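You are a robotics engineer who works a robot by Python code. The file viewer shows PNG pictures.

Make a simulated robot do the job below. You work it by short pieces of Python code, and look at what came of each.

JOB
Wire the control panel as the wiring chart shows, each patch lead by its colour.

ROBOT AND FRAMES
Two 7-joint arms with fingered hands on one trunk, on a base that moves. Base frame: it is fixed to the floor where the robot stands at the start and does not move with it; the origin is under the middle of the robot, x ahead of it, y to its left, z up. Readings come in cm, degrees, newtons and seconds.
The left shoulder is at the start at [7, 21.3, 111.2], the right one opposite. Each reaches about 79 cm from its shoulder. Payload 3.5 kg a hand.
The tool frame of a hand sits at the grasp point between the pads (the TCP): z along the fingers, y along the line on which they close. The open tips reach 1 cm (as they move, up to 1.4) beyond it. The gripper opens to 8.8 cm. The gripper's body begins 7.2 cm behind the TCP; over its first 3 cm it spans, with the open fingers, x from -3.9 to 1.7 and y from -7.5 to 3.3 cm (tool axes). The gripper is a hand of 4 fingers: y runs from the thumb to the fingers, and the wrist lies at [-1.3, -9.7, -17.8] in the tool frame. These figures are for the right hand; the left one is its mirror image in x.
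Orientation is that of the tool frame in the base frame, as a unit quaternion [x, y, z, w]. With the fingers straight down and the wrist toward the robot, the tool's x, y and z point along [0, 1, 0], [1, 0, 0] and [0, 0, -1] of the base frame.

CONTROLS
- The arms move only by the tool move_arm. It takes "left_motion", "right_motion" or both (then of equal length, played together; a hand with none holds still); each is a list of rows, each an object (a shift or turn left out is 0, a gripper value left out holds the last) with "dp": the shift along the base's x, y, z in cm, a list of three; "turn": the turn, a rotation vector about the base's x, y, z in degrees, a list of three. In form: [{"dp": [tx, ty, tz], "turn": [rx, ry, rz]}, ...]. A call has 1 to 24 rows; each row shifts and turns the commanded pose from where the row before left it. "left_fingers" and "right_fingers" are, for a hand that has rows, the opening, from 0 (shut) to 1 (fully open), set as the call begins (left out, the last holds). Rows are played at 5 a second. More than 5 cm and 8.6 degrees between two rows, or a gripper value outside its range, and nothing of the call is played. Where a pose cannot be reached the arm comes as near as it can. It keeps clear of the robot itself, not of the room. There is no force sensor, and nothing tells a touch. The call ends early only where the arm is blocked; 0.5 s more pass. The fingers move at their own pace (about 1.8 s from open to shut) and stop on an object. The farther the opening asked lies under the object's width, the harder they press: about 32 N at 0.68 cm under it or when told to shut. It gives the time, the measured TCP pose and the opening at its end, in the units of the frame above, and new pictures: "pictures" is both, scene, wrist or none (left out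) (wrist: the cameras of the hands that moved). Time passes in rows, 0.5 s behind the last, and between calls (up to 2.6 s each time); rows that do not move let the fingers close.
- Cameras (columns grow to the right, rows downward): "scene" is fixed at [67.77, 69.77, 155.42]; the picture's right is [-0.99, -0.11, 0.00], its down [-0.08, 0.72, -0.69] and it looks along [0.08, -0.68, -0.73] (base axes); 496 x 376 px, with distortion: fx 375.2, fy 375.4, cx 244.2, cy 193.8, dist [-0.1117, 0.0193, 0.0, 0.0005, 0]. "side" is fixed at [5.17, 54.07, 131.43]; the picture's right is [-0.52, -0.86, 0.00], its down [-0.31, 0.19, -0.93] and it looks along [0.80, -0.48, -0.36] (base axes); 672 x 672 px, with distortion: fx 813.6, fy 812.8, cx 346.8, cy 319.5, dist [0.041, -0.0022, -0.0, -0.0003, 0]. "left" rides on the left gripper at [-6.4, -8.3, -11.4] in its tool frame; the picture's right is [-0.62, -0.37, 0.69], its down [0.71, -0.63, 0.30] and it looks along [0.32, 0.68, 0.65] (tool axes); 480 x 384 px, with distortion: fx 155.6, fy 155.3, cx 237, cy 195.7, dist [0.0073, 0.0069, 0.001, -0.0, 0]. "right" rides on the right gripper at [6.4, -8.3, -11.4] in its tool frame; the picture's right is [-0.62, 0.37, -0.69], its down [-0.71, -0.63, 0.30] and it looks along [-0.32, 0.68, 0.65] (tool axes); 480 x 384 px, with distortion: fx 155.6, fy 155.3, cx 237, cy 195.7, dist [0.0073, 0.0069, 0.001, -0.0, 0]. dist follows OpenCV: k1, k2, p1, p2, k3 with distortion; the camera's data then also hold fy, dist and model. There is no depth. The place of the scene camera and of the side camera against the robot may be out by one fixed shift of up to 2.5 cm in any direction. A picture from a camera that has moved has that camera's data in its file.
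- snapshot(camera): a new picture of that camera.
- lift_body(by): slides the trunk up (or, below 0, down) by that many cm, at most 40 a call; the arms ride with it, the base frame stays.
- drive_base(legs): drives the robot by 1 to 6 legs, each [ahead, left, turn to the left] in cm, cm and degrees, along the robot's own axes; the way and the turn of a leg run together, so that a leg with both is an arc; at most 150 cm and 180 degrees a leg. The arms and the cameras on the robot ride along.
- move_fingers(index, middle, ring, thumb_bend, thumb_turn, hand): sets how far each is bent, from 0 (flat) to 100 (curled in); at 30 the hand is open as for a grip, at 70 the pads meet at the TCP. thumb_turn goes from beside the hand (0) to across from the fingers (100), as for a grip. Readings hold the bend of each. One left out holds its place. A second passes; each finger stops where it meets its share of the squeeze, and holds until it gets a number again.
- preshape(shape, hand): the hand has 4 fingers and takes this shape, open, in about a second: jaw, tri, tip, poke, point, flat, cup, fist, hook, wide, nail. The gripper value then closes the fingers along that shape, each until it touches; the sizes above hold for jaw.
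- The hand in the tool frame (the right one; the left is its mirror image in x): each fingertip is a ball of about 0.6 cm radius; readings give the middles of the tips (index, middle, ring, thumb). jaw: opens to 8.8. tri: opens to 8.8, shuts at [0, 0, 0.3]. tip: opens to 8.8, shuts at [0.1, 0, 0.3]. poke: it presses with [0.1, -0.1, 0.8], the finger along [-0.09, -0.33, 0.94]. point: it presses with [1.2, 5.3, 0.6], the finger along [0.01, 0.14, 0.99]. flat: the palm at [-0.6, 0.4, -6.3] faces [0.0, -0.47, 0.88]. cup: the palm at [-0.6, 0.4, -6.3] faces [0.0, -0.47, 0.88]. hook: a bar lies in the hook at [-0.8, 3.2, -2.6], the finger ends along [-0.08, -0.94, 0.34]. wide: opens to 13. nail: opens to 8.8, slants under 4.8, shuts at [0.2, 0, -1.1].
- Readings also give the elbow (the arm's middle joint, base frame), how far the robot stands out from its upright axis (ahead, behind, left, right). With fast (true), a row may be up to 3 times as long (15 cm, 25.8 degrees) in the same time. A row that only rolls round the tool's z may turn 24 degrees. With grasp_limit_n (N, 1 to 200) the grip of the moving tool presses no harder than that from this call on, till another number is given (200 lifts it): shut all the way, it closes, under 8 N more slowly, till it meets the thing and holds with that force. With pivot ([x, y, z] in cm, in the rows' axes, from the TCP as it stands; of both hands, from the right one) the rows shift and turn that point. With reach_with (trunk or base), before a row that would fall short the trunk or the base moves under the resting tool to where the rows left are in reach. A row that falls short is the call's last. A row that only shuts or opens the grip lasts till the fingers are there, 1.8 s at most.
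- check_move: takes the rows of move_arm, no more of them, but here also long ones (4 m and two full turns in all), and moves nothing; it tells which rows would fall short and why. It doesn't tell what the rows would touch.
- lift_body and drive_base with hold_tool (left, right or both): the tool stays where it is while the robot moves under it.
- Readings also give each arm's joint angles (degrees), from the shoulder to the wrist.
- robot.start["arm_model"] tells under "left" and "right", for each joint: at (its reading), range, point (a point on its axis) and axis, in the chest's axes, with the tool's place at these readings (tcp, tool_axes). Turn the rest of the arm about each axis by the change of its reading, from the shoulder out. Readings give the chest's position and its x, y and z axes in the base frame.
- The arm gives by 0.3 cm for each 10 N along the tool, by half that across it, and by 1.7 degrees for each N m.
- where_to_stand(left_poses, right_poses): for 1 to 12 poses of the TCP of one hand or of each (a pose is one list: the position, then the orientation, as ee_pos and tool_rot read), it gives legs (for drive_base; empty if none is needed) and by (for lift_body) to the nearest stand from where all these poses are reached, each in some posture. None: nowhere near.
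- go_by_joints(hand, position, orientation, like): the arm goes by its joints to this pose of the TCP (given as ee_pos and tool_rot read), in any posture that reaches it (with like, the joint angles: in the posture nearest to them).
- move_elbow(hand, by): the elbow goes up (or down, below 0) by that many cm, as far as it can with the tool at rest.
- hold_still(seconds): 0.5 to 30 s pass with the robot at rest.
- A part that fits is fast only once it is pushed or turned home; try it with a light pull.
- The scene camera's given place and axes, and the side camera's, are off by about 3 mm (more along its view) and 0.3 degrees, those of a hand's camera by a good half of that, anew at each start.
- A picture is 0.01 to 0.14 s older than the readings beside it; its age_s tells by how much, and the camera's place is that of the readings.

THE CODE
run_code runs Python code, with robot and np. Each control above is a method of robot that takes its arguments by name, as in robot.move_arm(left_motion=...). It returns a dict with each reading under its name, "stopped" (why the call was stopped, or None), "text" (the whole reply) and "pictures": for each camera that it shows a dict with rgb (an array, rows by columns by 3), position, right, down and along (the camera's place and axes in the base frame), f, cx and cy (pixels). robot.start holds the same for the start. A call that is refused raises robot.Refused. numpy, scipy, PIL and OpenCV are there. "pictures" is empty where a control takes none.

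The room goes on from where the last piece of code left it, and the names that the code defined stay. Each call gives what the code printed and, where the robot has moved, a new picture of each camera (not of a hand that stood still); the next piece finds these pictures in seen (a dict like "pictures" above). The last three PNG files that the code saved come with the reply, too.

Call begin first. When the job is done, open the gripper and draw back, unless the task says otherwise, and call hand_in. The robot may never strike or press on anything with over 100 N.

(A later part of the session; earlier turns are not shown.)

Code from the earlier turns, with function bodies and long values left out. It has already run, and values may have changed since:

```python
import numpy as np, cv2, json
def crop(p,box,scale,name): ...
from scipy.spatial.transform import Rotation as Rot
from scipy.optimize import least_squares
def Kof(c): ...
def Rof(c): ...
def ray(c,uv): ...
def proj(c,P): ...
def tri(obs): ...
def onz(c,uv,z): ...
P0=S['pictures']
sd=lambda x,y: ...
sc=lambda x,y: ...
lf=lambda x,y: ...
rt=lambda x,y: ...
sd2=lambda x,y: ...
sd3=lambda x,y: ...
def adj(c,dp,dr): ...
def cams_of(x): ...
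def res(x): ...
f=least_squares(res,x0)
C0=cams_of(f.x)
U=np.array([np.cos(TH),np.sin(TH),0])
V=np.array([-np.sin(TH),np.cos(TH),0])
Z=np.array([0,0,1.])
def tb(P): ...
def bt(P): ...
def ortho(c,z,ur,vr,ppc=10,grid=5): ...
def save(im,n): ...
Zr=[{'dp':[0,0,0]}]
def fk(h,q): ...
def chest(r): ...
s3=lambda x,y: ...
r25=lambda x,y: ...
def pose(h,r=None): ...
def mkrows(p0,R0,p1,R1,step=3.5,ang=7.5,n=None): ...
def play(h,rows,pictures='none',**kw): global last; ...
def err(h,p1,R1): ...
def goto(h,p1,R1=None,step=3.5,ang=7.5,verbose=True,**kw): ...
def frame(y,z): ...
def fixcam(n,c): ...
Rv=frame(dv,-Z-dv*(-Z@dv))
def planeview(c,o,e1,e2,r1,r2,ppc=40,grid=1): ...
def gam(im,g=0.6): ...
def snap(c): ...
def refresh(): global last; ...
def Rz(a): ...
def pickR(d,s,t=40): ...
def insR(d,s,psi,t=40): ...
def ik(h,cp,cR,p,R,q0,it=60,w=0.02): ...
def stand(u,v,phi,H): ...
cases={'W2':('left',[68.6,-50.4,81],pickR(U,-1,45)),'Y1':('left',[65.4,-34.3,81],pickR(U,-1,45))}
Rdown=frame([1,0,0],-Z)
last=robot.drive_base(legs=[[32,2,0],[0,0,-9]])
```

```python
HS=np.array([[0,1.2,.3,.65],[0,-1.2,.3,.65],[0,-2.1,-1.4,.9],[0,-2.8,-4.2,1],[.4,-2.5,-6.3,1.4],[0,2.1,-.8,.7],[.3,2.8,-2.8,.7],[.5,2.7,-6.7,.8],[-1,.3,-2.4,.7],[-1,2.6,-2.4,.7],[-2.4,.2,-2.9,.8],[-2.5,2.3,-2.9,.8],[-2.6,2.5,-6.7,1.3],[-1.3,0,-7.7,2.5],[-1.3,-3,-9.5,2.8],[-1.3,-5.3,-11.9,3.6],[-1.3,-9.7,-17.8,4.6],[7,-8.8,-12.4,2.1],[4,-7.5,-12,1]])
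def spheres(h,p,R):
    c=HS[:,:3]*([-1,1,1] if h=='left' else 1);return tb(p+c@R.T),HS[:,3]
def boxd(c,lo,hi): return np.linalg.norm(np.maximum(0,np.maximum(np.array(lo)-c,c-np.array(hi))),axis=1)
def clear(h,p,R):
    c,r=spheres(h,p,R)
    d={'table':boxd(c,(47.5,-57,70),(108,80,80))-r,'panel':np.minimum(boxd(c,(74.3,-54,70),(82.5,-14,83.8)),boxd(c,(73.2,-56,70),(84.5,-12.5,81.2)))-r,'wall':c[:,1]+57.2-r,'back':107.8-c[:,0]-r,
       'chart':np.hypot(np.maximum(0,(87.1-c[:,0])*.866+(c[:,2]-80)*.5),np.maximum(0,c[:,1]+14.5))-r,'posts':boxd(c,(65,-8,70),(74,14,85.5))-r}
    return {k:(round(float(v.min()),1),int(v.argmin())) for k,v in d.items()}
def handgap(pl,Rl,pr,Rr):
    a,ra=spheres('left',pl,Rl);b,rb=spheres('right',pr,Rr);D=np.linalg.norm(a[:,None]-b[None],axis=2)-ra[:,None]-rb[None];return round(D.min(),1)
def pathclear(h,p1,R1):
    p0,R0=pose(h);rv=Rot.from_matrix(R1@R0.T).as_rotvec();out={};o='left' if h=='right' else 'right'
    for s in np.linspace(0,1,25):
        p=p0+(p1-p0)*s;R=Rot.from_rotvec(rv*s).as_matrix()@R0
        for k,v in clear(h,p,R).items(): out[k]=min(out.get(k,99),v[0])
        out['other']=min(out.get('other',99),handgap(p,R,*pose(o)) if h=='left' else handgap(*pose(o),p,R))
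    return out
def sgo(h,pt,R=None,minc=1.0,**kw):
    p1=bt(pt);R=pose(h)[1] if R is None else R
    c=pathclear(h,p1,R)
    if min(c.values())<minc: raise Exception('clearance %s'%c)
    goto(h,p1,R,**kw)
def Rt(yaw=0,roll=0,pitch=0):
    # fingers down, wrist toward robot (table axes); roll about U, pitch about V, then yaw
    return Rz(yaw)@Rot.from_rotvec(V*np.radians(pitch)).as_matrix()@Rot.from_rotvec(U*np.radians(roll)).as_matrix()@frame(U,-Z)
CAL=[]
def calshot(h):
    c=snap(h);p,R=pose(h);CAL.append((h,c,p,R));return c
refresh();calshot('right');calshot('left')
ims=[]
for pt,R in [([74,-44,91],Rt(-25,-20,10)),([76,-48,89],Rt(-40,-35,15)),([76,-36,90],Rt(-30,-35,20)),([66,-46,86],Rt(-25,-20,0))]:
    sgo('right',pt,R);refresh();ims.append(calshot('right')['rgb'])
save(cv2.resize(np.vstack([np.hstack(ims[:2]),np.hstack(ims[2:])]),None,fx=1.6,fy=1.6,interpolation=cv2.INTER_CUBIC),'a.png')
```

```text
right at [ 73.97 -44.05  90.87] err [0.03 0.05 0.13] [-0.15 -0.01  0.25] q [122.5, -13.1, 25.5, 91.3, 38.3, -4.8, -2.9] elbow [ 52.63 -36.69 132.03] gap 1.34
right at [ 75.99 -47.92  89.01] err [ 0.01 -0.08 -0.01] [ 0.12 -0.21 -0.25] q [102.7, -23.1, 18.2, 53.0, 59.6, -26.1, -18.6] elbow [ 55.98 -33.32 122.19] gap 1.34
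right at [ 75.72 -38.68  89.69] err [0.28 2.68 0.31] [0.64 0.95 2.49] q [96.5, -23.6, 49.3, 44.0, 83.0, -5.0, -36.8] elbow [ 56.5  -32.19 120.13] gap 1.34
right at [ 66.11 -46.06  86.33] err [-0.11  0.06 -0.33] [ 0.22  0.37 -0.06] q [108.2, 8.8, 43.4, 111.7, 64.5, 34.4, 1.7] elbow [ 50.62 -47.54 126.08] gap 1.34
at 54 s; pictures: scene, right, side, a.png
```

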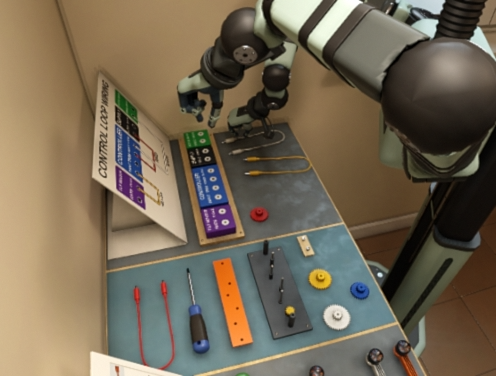

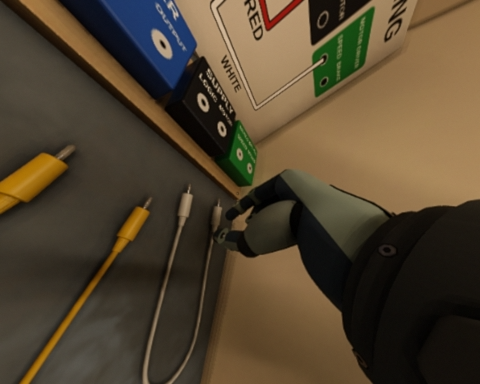

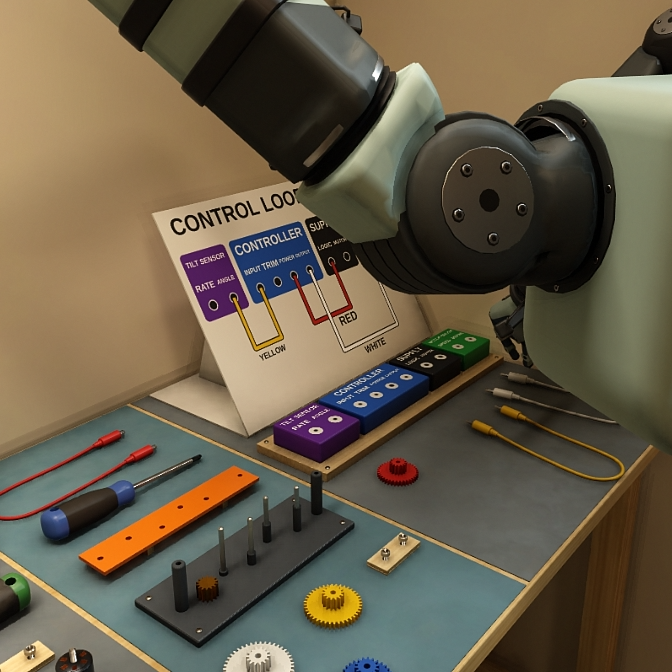

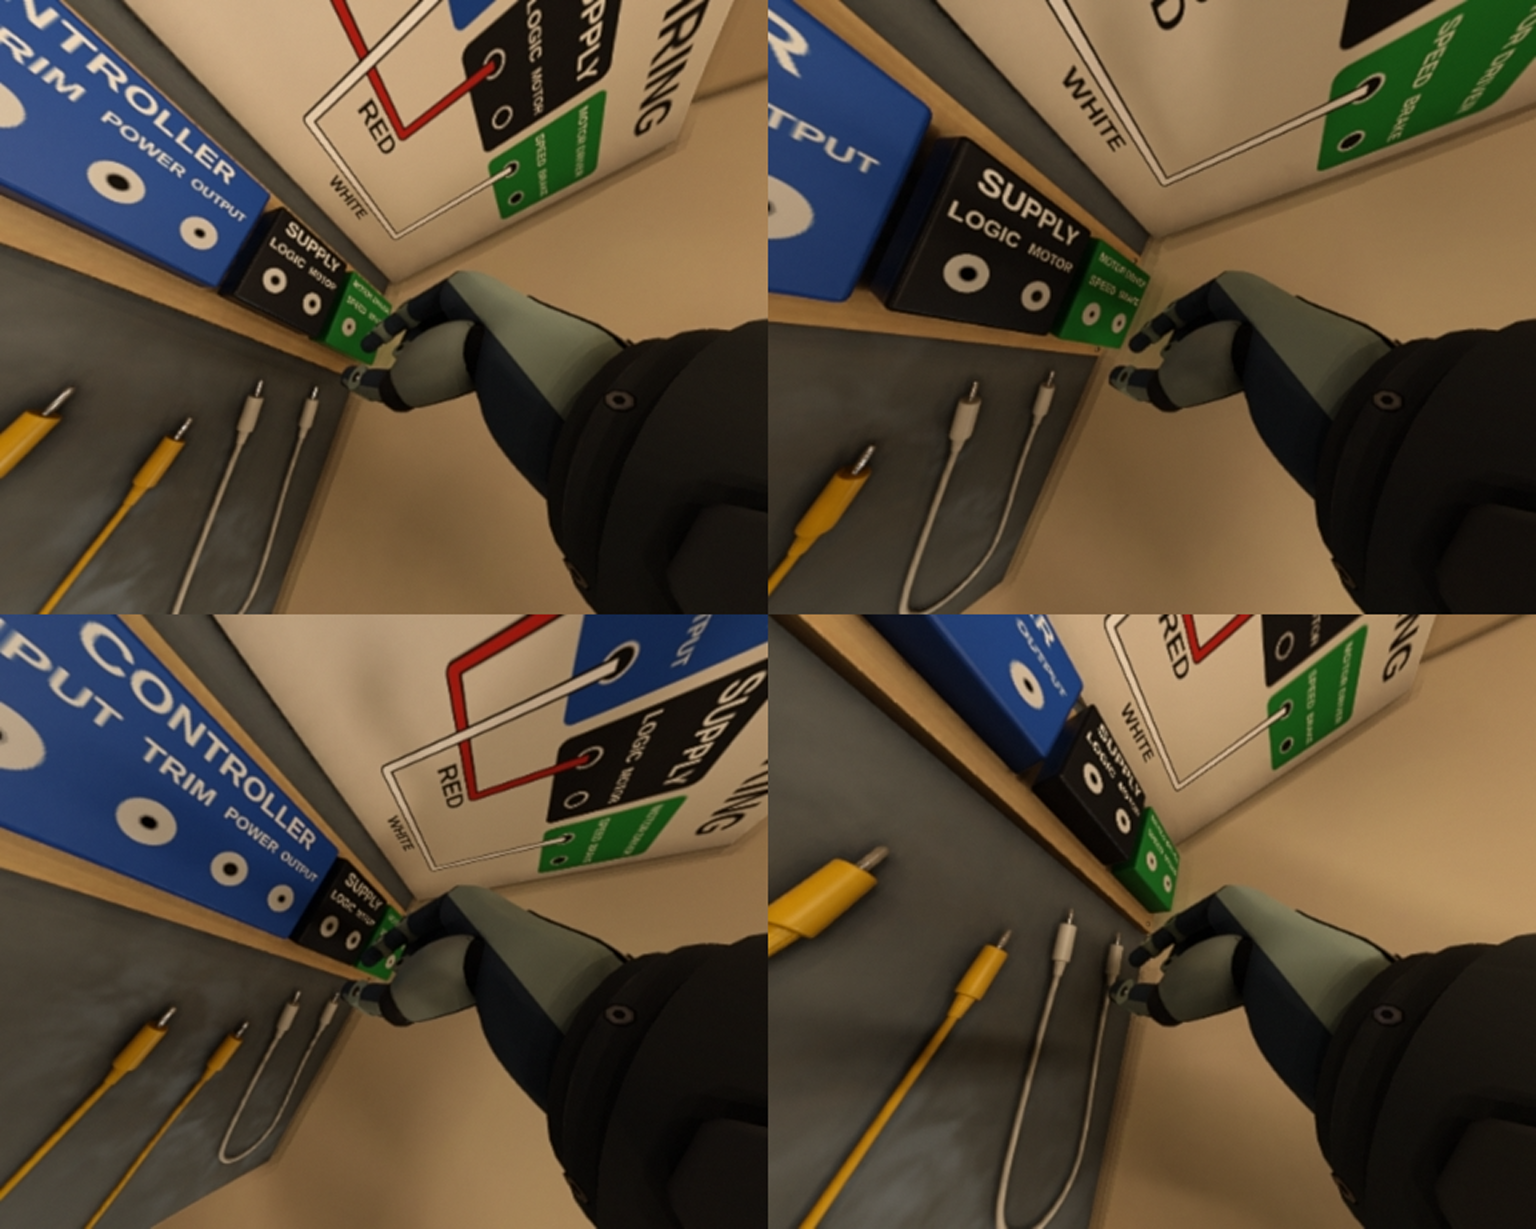

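```python
sgo('right',[66,-43,95],Rt(-30,-10,0));refresh();calshot('right')
sgo('right',[64,-44,108],Rt(-35,-10,-25));refresh();calshot('right')
sgo('right',[66,-46,126],Rt(-35,-10,-50))
ims=[]
for pt,R in [([80,-18,100],Rt(-30,0,0)),([80,-24,91],Rt(-20,-20,0)),([80,-38,91],Rt(-30,-25,0)),([82,-42,90],Rt(-70,-25,0))]:
    sgo('left',pt,R);refresh();ims.append(calshot('left')['rgb'])
save(cv2.resize(np.vstack([np.hstack(ims[:2]),np.hstack(ims[2:])]),None,fx=1.6,fy=1.6,interpolation=cv2.INTER_CUBIC),'a.png')
```

```text
right at [ 65.88 -42.87  95.08] err [ 0.12 -0.13 -0.08] [-0.48  0.11 -0.3 ] q [122.0, 15.4, 52.2, 122.3, 66.3, 22.7, 9.6] elbow [ 46.   -48.94 132.77] gap 1.34
right at [ 63.94 -44.15 108.  ] err [0.06 0.15 0.  ] [ 0.22 -0.13  0.21] q [150.1, -1.6, 46.4, 141.4, 71.5, 24.1, 46.5] elbow [ 42.46 -36.86 143.95] gap 1.34
right at [ 66.   -45.94 125.97] err [-0.   -0.06  0.03] [-0.15  0.28 -0.24] q [169.1, 4.0, 48.1, 137.7, 76.9, 27.2, 39.4] elbow [ 33.47 -35.01 148.16] gap 1.34
left at [ 80.12 -18.22  99.85] err [-0.12  0.22  0.15] [-0.35 -0.37  0.22] q [135.2, 31.8, 43.9, 127.6, 50.4, 17.7, -4.7] elbow [ 71.61   8.43 136.14] gap 1.28
left at [ 79.93 -24.16  91.25] err [ 0.07  0.16 -0.25] [-0.06  0.2  -0.28] q [114.5, 31.7, 42.9, 119.5, 31.7, 34.3, 0.3] elbow [ 75.38   6.03 127.9 ] gap 1.28
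left at [ 80.06 -37.84  90.78] err [-0.06 -0.16  0.22] [-0.08 -0.3  -0.23] q [105.8, 14.9, 48.9, 93.8, 22.7, 19.5, -6.3] elbow [ 74.8   -3.28 125.36] gap 1.28
left at [ 81.95 -41.9   90.12] err [ 0.05 -0.1  -0.12] [0.15 0.26 0.24] q [96.8, 6.6, 43.5, 57.4, 2.1, -28.4, -39.7] elbow [ 73.82  -7.63 120.51] gap 1.28
at 69 s; pictures: scene, right, left, side, a.png
```

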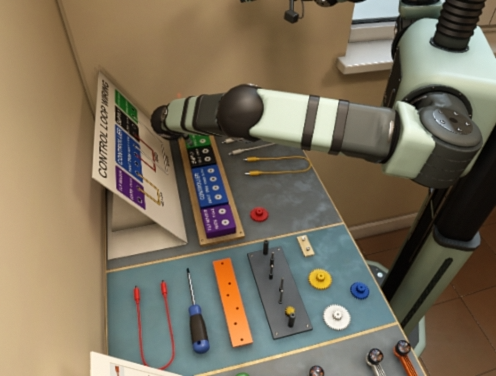

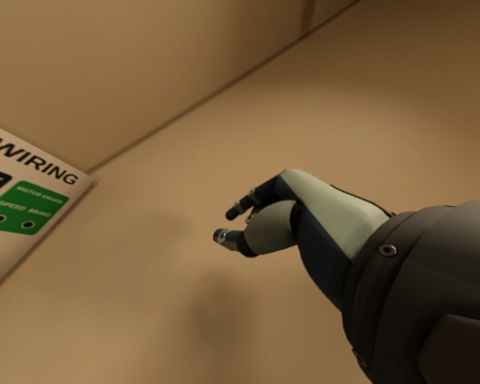

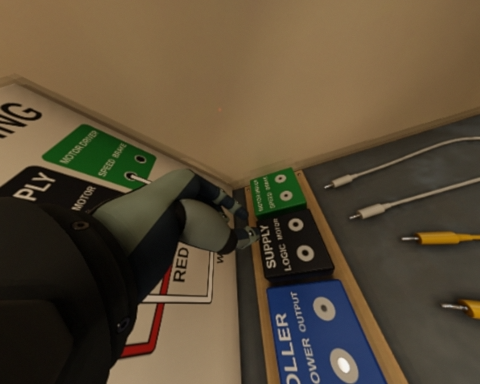

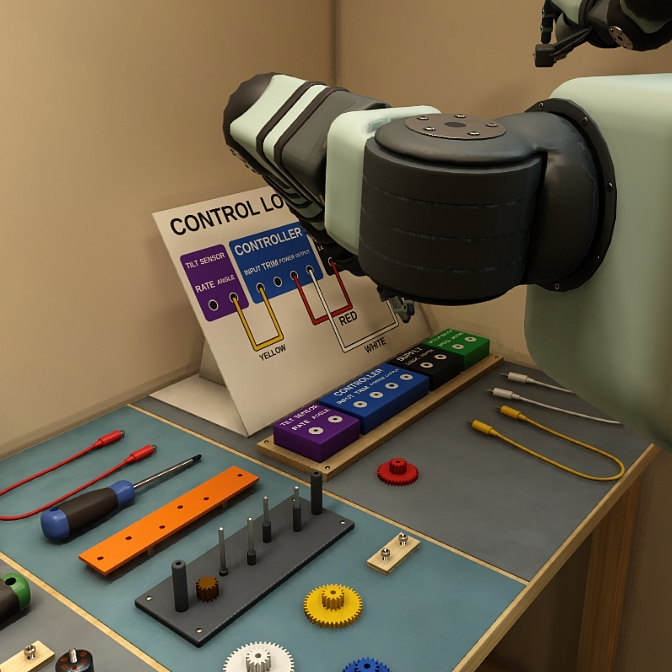

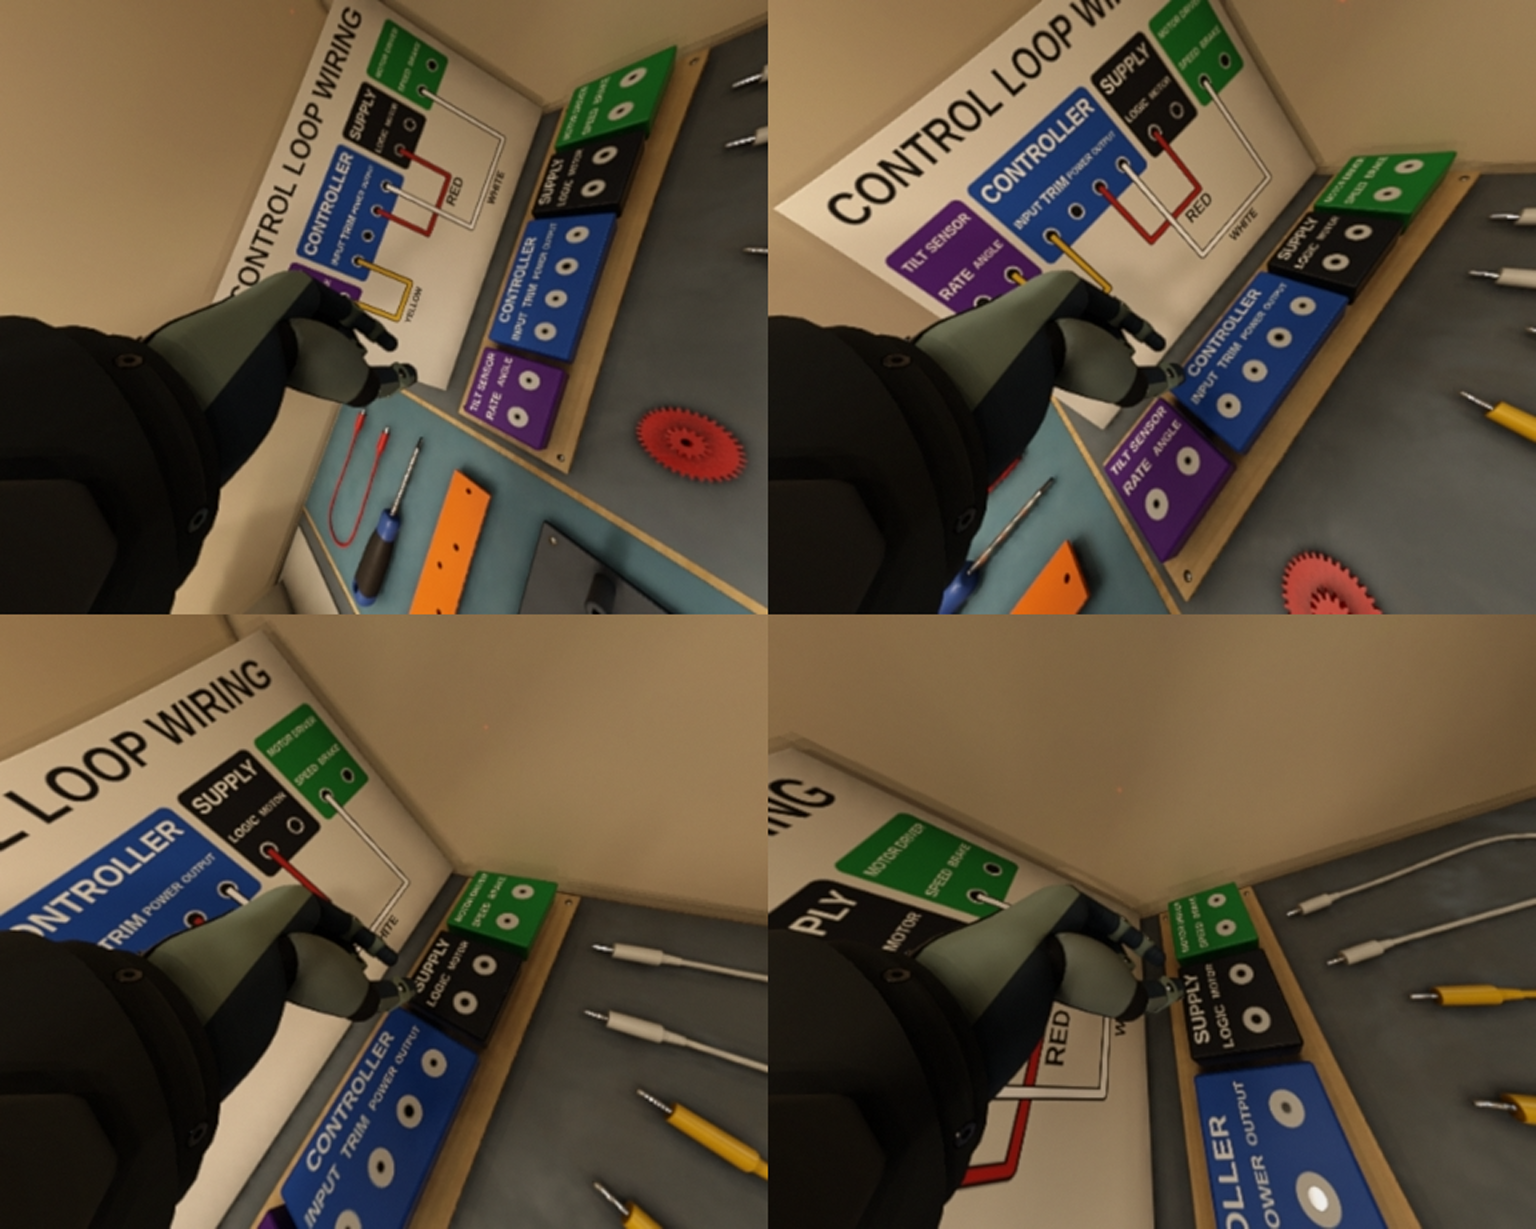

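```python
from scipy.ndimage import map_coordinates, gaussian_filter1d
SOCK=np.array([f.x[27+3*j:30+3*j] for j in range(10)])
def samp(c,P,img):
    uv=proj(c,P.reshape(-1,3));return map_coordinates(img,[uv[:,1],uv[:,0]],order=1,mode='nearest').reshape(P.shape[:-1])
def ring(c,P,rad=0.8,search=0.9):
    if (P-c['position'])@c['along']<2: return None
    img=c['rgb'].astype(float).min(2);H,W=img.shape
    uv=proj(c,P)[0]
    if not(4<uv[0]<W-4 and 4<uv[1]<H-4): return None
    g=np.arange(-search-1.2,search+1.2001,0.05);A,B=np.meshgrid(g,g,indexing='ij')
    I=samp(c,P+A[...,None]*U+B[...,None]*V,img).astype(np.float32)
    k=np.arange(-1.2,1.2001,0.05);rr=np.hypot(*np.meshgrid(k,k));tm=((rr<rad)&(rr>0.3)).astype(np.float32);tm=cv2.GaussianBlur(tm,(0,0),2)
    m=cv2.matchTemplate(I,tm,cv2.TM_CCOEFF_NORMED);i,j=np.unravel_index(m.argmax(),m.shape)
    if m.max()<0.6: return None
    Q=P+(i*.05-search)*U+(j*.05-search)*V
    th=np.linspace(0,2*np.pi,48,endpoint=False);D=np.cos(th)[:,None]*U+np.sin(th)[:,None]*V;rs=np.arange(0.55,1.2,0.02)
    for it in range(2):
        pr=samp(c,Q+D[:,None]*rs[None,:,None],img);gr=np.maximum(0,-np.gradient(pr,axis=1))**2
        re=(gr*rs).sum(1)/(gr.sum(1)+1e-9)
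        M=np.c_[np.ones(48),np.cos(th),np.sin(th)];w=np.ones(48)
        for _ in range(4):
            x=np.linalg.lstsq(M*w[:,None],re*w,rcond=None)[0];e=re-M@x;w=1/np.sqrt(1+(e/0.03)**2)
        Q=Q+x[1]*U+x[2]*V
    ed=proj(c,Q+D*1.0)
    if ed.min()<0 or ed[:,0].max()>W-1 or ed[:,1].max()>H-1 or e.std()>0.08: return None
    return proj(c,Q)[0],Q,x[0],e.std(),m.max()
ALL=[(h,c,p,R) for h,c,p,R in CAL]
OBS=[]
for n,(h,c,p,R) in enumerate(ALL):
    o=[]
    for j in range(10):
        z=ring(c,SOCK[j])
        if z: OBS.append((n,j,z[0]));o.append((j,tb(z[1]-SOCK[j])[:2].round(2).tolist(),round(z[2],2)))
    print(n,h,o)
    print('    mount',(c['position']-p)@R, Rot.from_matrix(R.T@Rof(c).T).as_rotvec(degrees=True))
FX={}
for n in('side','scene'):
    c=fixcam(n,P0[n]);FX[n]=[ring(c,SOCK[j]) for j in range(10)];print(n,[None if z is None else (tb(z[1]-SOCK[j])[:2].round(2).tolist(),round(z[2],2)) for j,z in enumerate(FX[n])])
```

```text
0 right [(3, [-0.13, -0.18], np.float64(0.9)), (4, [-0.1, -0.22], np.float64(0.91)), (5, [-0.12, -0.21], np.float64(0.92)), (6, [-0.05, -0.27], np.float64(0.89)), (7, [-0.05, -0.22], np.float64(0.89)), (8, [-0.05, -0.35], np.float64(0.87)), (9, [-0.03, -0.29], np.float64(0.88))]
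    mount [  6.38  -8.38 -11.42] [-45.09  43.59 128.55]
1 left [(0, [-0.22, -0.47], np.float64(0.89)), (1, [-0.28, -0.44], np.float64(0.89)), (2, [-0.31, -0.45], np.float64(0.9)), (3, [-0.33, -0.46], np.float64(0.91)), (4, [-0.31, -0.48], np.float64(0.91)), (5, [-0.34, -0.43], np.float64(0.92)), (6, [-0.29, -0.47], np.float64(0.9)), (7, [-0.3, -0.43], np.float64(0.89)), (8, [-0.31, -0.54], np.float64(0.88)), (9, [-0.31, -0.54], np.float64(0.88))]
    mount [ -6.37  -8.58 -11.2 ] [ -44.87  -43.68 -128.44]
2 right [(4, [-0.16, -0.23], np.float64(0.89)), (5, [-0.17, -0.21], np.float64(0.89)), (6, [-0.09, -0.26], np.float64(0.87)), (7, [-0.1, -0.21], np.float64(0.87)), (8, [-0.09, -0.27], np.float64(0.87))]
    mount [  6.38  -8.37 -11.46] [-44.86  43.72 128.35]
3 right [(6, [-0.22, -0.31], np.float64(0.87)), (7, [-0.24, -0.28], np.float64(0.87)), (8, [-0.2, -0.33], np.float64(0.86)), (9, [-0.18, -0.31], np.float64(0.87))]
    mount [  6.33  -8.45 -11.37] [-44.89  43.79 128.46]
4 right [(3, [-0.35, -0.29], np.float64(0.89)), (4, [-0.32, -0.33], np.float64(0.89)), (5, [-0.33, -0.29], np.float64(0.9)), (6, [-0.24, -0.31], np.float64(0.88)), (7, [-0.26, -0.27], np.float64(0.89)), (9, [-0.2, -0.23], np.float64(0.9))]
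    mount [  6.28  -8.42 -11.38] [-44.98  43.81 128.43]
5 right [(5, [-0.19, -0.23], np.float64(0.9)), (6, [-0.15, -0.28], np.float64(0.88)), (7, [-0.14, -0.24], np.float64(0.89)), (8, [-0.24, -0.25], np.float64(0.87)), (9, [-0.13, -0.23], np.float64(0.89))]
    mount [  6.25  -8.43 -11.36] [-44.85  43.84 128.49]
6 right [(3, [-0.27, -0.27], np.float64(0.89)), (4, [-0.26, -0.3], np.float64(0.9)), (5, [-0.29, -0.26], np.float64(0.9)), (6, [-0.23, -0.28], np.float64(0.87)), (7, [-0.23, -0.24], np.float64(0.88)), (8, [-0.26, -0.3], np.float64(0.87)), (9, [-0.19, -0.24], np.float64(0.88))]
    mount [  6.24  -8.45 -11.34] [-45.04  43.88 128.44]
7 right [(6, [-0.21, -0.28], np.float64(0.87)), (7, [-0.21, -0.24], np.float64(0.87)), (8, [-0.23, -0.31], np.float64(0.86)), (9, [-0.17, -0.27], np.float64(0.87))]
    mount [  6.26  -8.45 -11.4 ] [-45.01  43.69 128.42]
8 left [(0, [0.01, -0.31], np.float64(0.89)), (1, [-0.03, -0.28], np.float64(0.88)), (2, [-0.05, -0.3], np.float64(0.91)), (3, [-0.06, -0.31], np.float64(0.9)), (4, [-0.05, -0.33], np.float64(0.91)), (5, [-0.07, -0.29], np.float64(0.91)), (6, [-0.01, -0.34], np.float64(0.87)), (7, [-0.04, -0.31], np.float64(0.88)), (8, [-0.06, -0.38], np.float64(0.87)), (9, [-0.03, -0.39], np.float64(0.87))]
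    mount [ -6.4   -8.4  -11.31] [ -45.07  -43.71 -128.38]
9 left [(0, [0.17, -0.11], np.float64(0.89)), (1, [0.11, -0.06], np.float64(0.89)), (2, [0.09, -0.09], np.float64(0.9)), (3, [0.08, -0.11], np.float64(0.9)), (4, [0.08, -0.13], np.float64(0.9)), (5, [0.05, -0.09], np.float64(0.91)), (6, [0.11, -0.12], np.float64(0.88)), (7, [0.09, -0.11], np.float64(0.87)), (8, [0.07, -0.18], np.float64(0.87)), (9, [0.09, -0.19], np.float64(0.88))]
    mount [ -6.12  -8.38 -11.36] [ -45.04  -43.58 -128.28]
10 left [(3, [0.04, -0.43], np.float64(0.89)), (4, [0.05, -0.45], np.float64(0.9)), (5, [0.03, -0.42], np.float64(0.9)), (6, [0.11, -0.46], np.float64(0.87)), (7, [0.09, -0.42], np.float64(0.88)), (8, [0.08, -0.51], np.float64(0.88)), (9, [0.12, -0.51], np.float64(0.87))]
    mount [ -6.45  -8.22 -11.31] [ -45.14  -43.78 -128.36]
11 left [(5, [-0.27, -0.29], np.float64(0.88)), (6, [-0.18, -0.32], np.float64(0.87)), (7, [-0.21, -0.26], np.float64(0.87)), (8, [-0.2, -0.32], np.float64(0.87)), (9, [-0.18, -0.29], np.float64(0.86))]
    mount [ -6.41  -8.48 -11.29] [ -45.04  -43.64 -128.37]
side [([0.01, 0.01], np.float64(0.86)), ([0.02, -0.02], np.float64(0.86)), ([0.01, -0.04], np.float64(0.86)), ([-0.03, 0.0], np.float64(0.86)), ([-0.02, -0.01], np.float64(0.87)), ([-0.03, 0.03], np.float64(0.87)), ([0.0, 0.04], np.float64(0.86)), ([0.02, 0.02], np.float64(0.82)), ([-0.05, 0.02], np.float64(0.84)), ([0.07, -0.07], np.float64(0.86))]
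scene [([0.02, 0.01], np.float64(0.88)), ([-0.03, -0.01], np.float64(0.88)), ([-0.04, -0.03], np.float64(0.87)), ([-0.04, -0.01], np.float64(0.88)), ([-0.0, -0.03], np.float64(0.9)), ([-0.0, 0.07], np.float64(0.89)), ([0.1, 0.01], np.float64(0.9)), ([0.04, 0.01], np.float64(0.93)), ([0.07, -0.05], np.float64(0.92)), ([0.09, -0.05], np.float64(0.91))]
at 69 s; pictures: none, as the robot has not moved
```

```python
def cam_adj(c,dp_c,dr_c):
    Rc=Rof(c);return adj(c,Rc.T@dp_c,Rc.T@dr_c)
N=len(ALL)
def unpack(x):
    a=x[0];o=x[1:3];vs=x[3:13];sl=x[13:14]
    ua=Rz(a)@U;va=Rz(a)@V
    Sk=np.array([ua*o[0]+va*v+Z*(o[1]+sl[0]*(v+35)*0.01) for v in vs])
    return Sk,x[14:26].reshape(2,6),x[26:38].reshape(2,6),x[38:].reshape(N,6)
def res2(x):
    Sk,M,F,E=unpack(x);r=[]
    for n,(h,c,p,R) in enumerate(ALL):
        m=M[0 if h=='left' else 1];cc=cam_adj(c,m[:3]+E[n,:3],m[3:]+E[n,3:])
        ob=[(j,uv) for k,j,uv in OBS if k==n]
        r+=list((proj(cc,Sk[[j for j,_ in ob]])-np.array([uv for _,uv in ob])).ravel()/0.12)
    for i,n in enumerate(('side','scene')):
        cc=adj(C0[n],F[i,:3],F[i,3:]);r+=list((proj(cc,Sk)-np.array([z[0] for z in FX[n]])).ravel()/0.15)
    r+=list(M.ravel()/0.18)+list((F/[.5,.5,.5,.3,.3,.3]).ravel())+list((E/[.08,.08,.08,.1,.1,.1]).ravel())+[x[13]/0.2]
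    return np.array(r)
x0=np.r_[0,77.4,83.8,tb(SOCK)[:,1],0,np.zeros(24+6*N)]
f2=least_squares(res2,x0);Sk,MNT,F,E=unpack(f2.x)
print(f2.cost,len(f2.fun),f2.x[:14]);print(tb(Sk));print(MNT);print(F);print(E)
cov=np.linalg.inv(f2.jac.T@f2.jac);print(np.sqrt(np.diag(cov))[:26])
SOCK=Sk
C1={n:adj(C0[n],F[i,:3],F[i,3:]) for i,n in enumerate(('side','scene'))}
def fixcam(n,c):
    if n in C1:
        d=dict(C1[n]);d['rgb']=c['rgb'];return d
    m=MNT[0 if n=='left' else 1];return cam_adj(c,m[:3],m[3:])
CC=[cam_adj(c,MNT[0 if h=='left' else 1][:3]+E[n,:3],MNT[0 if h=='left' else 1][3:]+E[n,3:]) for n,(h,c,p,R) in enumerate(ALL)]
save(np.hstack([ortho(CC[n],80.6,(60,74),(-54,-31),35,1) for n in (2,5)]),'a.png')
save(np.hstack([ortho(CC[n],80.6,(60,74),(-54,-31),35,1) for n in (10,11)]),'b.png')
```

```text
17.722880504931123 297 [  0.11  77.21  83.88 -16.27 -19.87 -24.87 -28.26 -31.66 -35.06 -40.07 -43.66 -48.47 -52.07   0.01]
[[ 77.24 -16.13  83.88]
 [ 77.25 -19.73  83.88]
 [ 77.25 -24.72  83.88]
 [ 77.26 -28.12  83.88]
 [ 77.27 -31.52  83.88]
 [ 77.27 -34.92  83.88]
 [ 77.28 -39.92  83.88]
 [ 77.29 -43.52  83.88]
 [ 77.3  -48.32  83.88]
 [ 77.3  -51.93  83.88]]
[[ 0.03  0.09 -0.23 -0.22 -0.14  0.03]
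 [-0.06 -0.12 -0.15 -0.13  0.06  0.03]]
[[ 0.08 -0.29  0.1   0.11  0.01 -0.05]
 [-0.03 -0.32  0.    0.03  0.08  0.01]]
[[-0.05  0.08  0.07 -0.05 -0.02 -0.04]
 [-0.06  0.04  0.01 -0.05 -0.08  0.01]
 [-0.01  0.05  0.01 -0.05 -0.    0.  ]
 [ 0.   -0.03 -0.    0.01  0.01  0.  ]
 [ 0.03 -0.08 -0.02  0.02  0.03  0.01]
 [-0.01  0.01 -0.01 -0.04 -0.    0.02]
 [ 0.01 -0.03 -0.05  0.04 -0.01  0.01]
 [ 0.02 -0.03 -0.02  0.02  0.01  0.01]
 [ 0.    0.01  0.01  0.    0.   -0.  ]
 [ 0.15 -0.08 -0.01 -0.02  0.02 -0.09]
 [-0.01  0.1  -0.06 -0.05  0.03  0.06]
 [-0.08 -0.05  0.    0.05 -0.01  0.04]]
[0.09 0.1  0.09 0.15 0.15 0.14 0.14 0.14 0.15 0.15 0.15 0.16 0.17 0.14 0.09 0.09 0.09 0.1  0.11 0.1  0.09 0.09 0.08 0.11 0.1  0.12]
at 69 s; pictures: a.png, b.png
```

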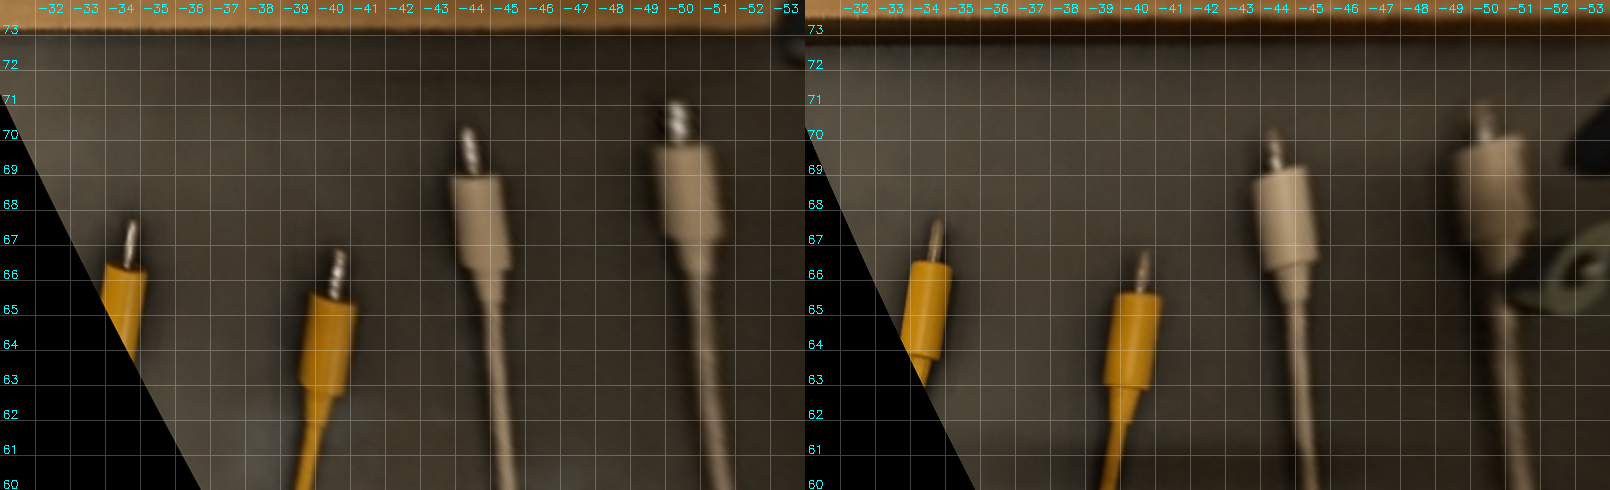

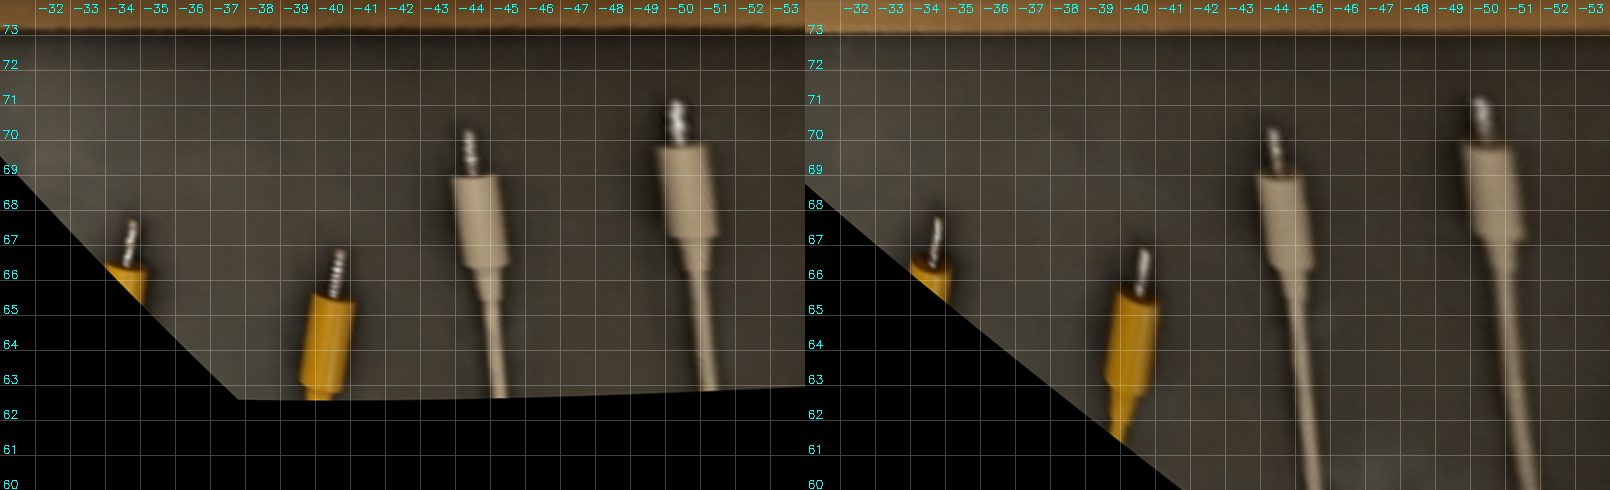

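```python
TIP=np.array([0,-0.05,0.3])
def dirn(a): return Rz(a)@U
def pickpose(front,ang,h='left',t=45,back=1.6,dz=0):
    d=dirn(ang);R=pickR(d,-1 if h=='left' else 1,t);c=bt(front)-d*back+Z*dz
    return tb(c-R@TIP),R
pW2,RW2=pickpose([69.85,-50.45,80.62],7.5)
print(pW2,clear('left',bt(pW2),RW2))
sgo('left',[72,-44,94],Rt(-70,-25,0))
p0,R0=pose('left');rows=mkrows(p0,R0,bt(pW2)+4*Z,RW2);print(len(rows));print(robot.check_move(left_motion=rows+[{'dp':[0,0,-4]}])['text'])
print(pathclear('left',bt(pW2)+4*Z,RW2))
```

```text
[ 68.06 -50.74  80.83] {'table': (-0.0, 0), 'panel': (4.1, 0), 'wall': (2.3, 12), 'back': (38.7, 0), 'chart': (15.8, 0), 'posts': (32.5, 16)}
left at [ 72.06 -44.1   94.02] err [-0.06  0.1  -0.02] [ 0.07 -0.13 -0.12] q [107.4, 5.8, 47.4, 80.9, 7.1, -12.4, -31.6] elbow [ 73.02  -7.26 126.16] gap 1.28
10
left hand would fall short: row 11 (row 11: the arm would meet the robot's body; short by 1.0 cm and 0.0 degrees; the last pose is in reach with the trunk moved by -10.0 cm; with reach_with the robot looks for a place from which the rows are in reach)
left fingertips at the last pose, as now bent (base frame): [[82.3, -24.4, 80.6], [79.4, -24.3, 84.1], [79.7, -23.8, 85.5], [81.1, -22.2, 80.6]]
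{'table': 4.0, 'panel': 5.1, 'wall': 2.3, 'back': 26.3, 'chart': 16.2, 'posts': 29.5, 'other': np.float64(13.9)}
at 70 s; pictures: scene, left, side
```

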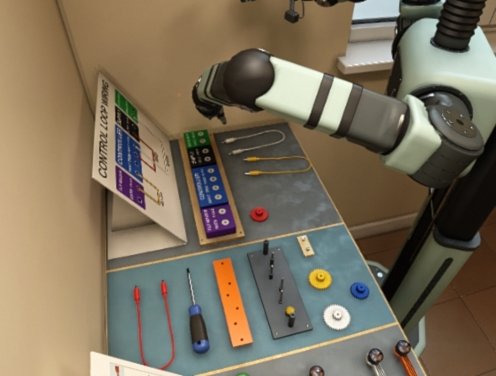

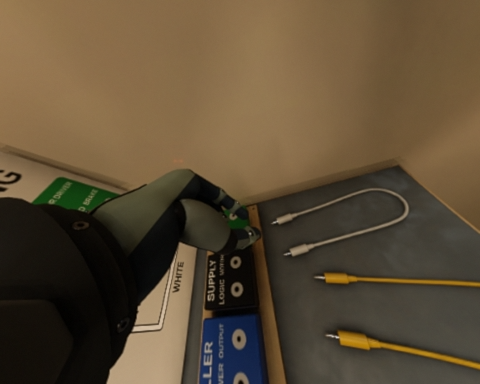

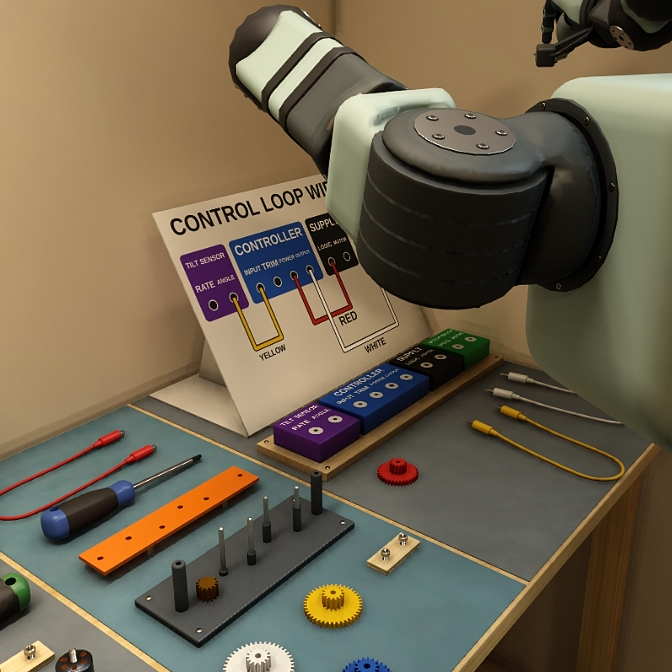

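```python
last=robot.lift_body(by=-8,hold_tool='left');print(last['stopped'],tb(pose('left')[0]),last['chest position'])
p0,R0=pose('left');rows=mkrows(p0,R0,bt(pW2)+4*Z,RW2);tx=robot.check_move(left_motion=rows+[{'dp':[0,0,-4.3]}])['text'];print(tx)
if tx.startswith('every'):
    sgo('left',pW2+[0,0,3],RW2,left_fingers=0.3);refresh()
def overlay(c,items,box=None,scale=4,g=0.75):
    im=gam(c['rgb'],g)
    if box is None: box=(0,0,im.shape[1],im.shape[0])
    box=[int(b) for b in box];pad=200;im=cv2.copyMakeBorder(im,pad,pad,pad,pad,cv2.BORDER_CONSTANT)
    im=cv2.resize(im[box[1]+pad:box[3]+pad,box[0]+pad:box[2]+pad],None,fx=scale,fy=scale,interpolation=cv2.INTER_CUBIC)
    for P,col in items:
        uv=(proj(c,P)-box[:2]+.5)*scale-.5
        if len(uv)==1: cv2.drawMarker(im,tuple(np.round(uv[0]).astype(int).tolist()),col,cv2.MARKER_CROSS,9,1)
        else: cv2.polylines(im,[np.round(uv*16).astype(np.int32)],False,col,1,cv2.LINE_AA,4)
    return im
def circ(C,n,r,k=32):
    n=n/np.linalg.norm(n);a=np.cross(n,[.3,.5,.81]);a/=np.linalg.norm(a);b=np.cross(n,a);t=np.linspace(0,2*np.pi,k+1)
    return C+r*(np.cos(t)[:,None]*a+np.sin(t)[:,None]*b)
PR=0.6;PL=2.6;PIN=1.4
def plugitems(c,Fp,d,col=(0,255,0)):
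    s=np.cross(d,Fp-c['position']);s/=np.linalg.norm(s)
    return [(circ(Fp,d,PR),col),(circ(Fp-d*PL,d,PR),col),(np.array([Fp+s*PR,Fp-d*PL+s*PR]),col),(np.array([Fp-s*PR,Fp-d*PL-s*PR]),col),(Fp+d*PIN,col)]
def tipitems(c,h,col=(0,255,255)):
    p,R=pose(h);return [(circ(p+R@t,p+R@t-c['position'],0.6),col) for t in np.array(last[h+'_fingertips'])[[0,3]]]
def around(c,P,w=60,hh=None):
    u,v=proj(c,P)[0];hh=hh or w;return (round(u)-w,round(v)-hh,round(u)+w,round(v)+hh)
c=fixcam('left',snap('left'));Fp=bt([69.85,-50.45,80.6])
save(overlay(c,plugitems(c,Fp,dirn(7.5))+tipitems(c,'left'),around(c,Fp,70),7),'a.png')
```

```text
None [ 72.12 -44.07  94.  ] [32.48, 2.06, 111.43]
every row is in reach
left fingertips at the last pose, as now bent (base frame): [[82.2, -24.4, 80.3], [79.3, -24.3, 83.8], [79.6, -23.8, 85.3], [81.0, -22.2, 80.3]]
left at [ 68.02 -50.64  83.83] err [ 0.04 -0.09  0.  ] [-0.27  0.12  0.1 ] q [84.0, -23.6, 79.5, 62.1, 60.2, 54.3, -83.9] elbow [ 63.13 -18.87 107.97] gap 2.54
at 76 s; pictures: scene, right, left, side, a.png
```

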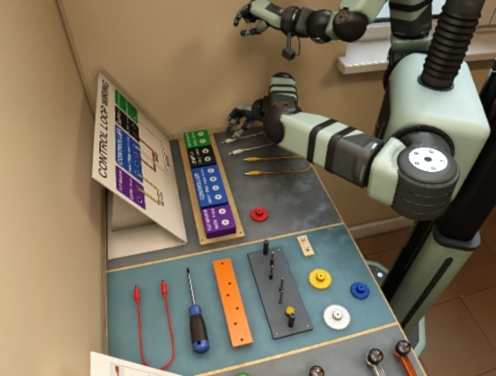

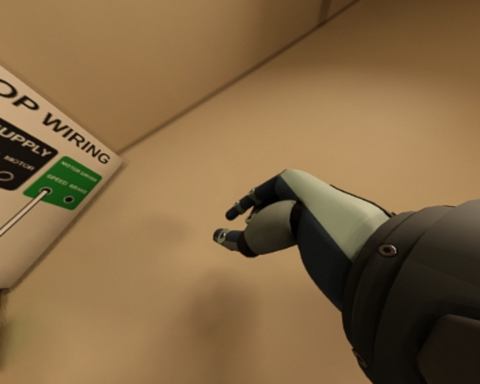

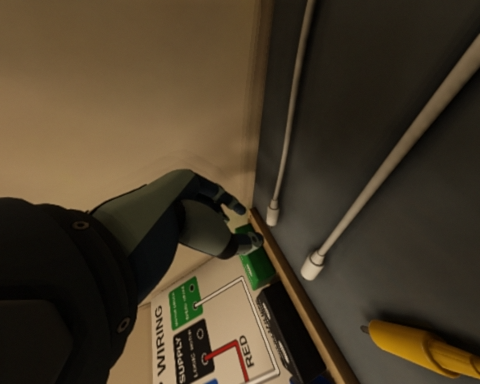

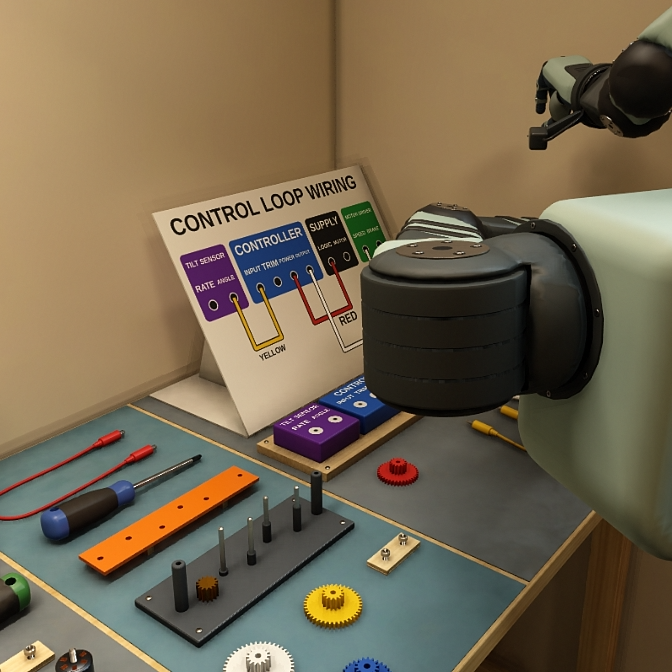

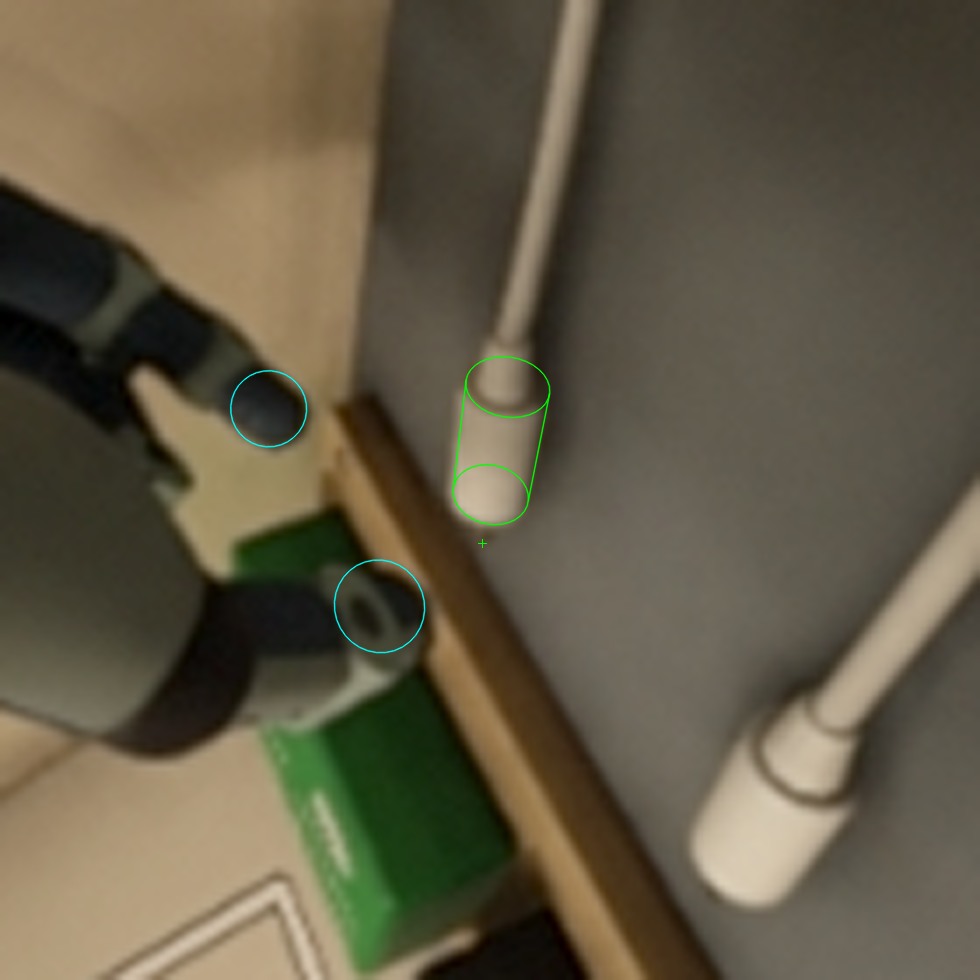

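```python
def rel(h,dt,n=None,turn=None,**kw):
    dp=bt(dt);turn=np.zeros(3) if turn is None else bt(turn)
    n=n or max(1,int(np.ceil(max(np.linalg.norm(dp)/2,np.linalg.norm(turn)/7))))
    if 'pivot' in kw: kw['pivot']=list(map(float,kw['pivot']))
    play(h,[{'dp':(dp/n).tolist(),'turn':(turn/n).tolist()}]*n,**kw);refresh()
    print(h,'at',tb(pose(h)[0]),'gap',last[h+'_finger_gap'])
def viewpick(h,Fp,d,name='a.png'):
    c=fixcam(h,snap(h));p,R=pose(h)
    save(overlay(c,plugitems(c,Fp,d)+tipitems(c,h),around(c,p,45),10),name);return c
rel('left',[0,0,-2.4],4)
viewpick('left',Fp,dirn(7.5),'a.png')
rel('left',[0,0,-0.55],3)
c=viewpick('left',Fp,dirn(7.5),'b.png')
p,R=pose('left');print([tb(p+R@t) for t in np.array(last['left_fingertips'])[[0,3]]],(c['position']-p)@R)
```

```text
left at [ 68.15 -50.71  81.36] gap 2.54
left at [ 68.14 -50.77  81.16] gap 2.54
[array([ 68.64, -52.64,  80.98]), array([ 68.15, -48.84,  80.97])] [ -6.73  -8.94 -11.35]
at 79 s; pictures: scene, left, side, a.png, b.png
```

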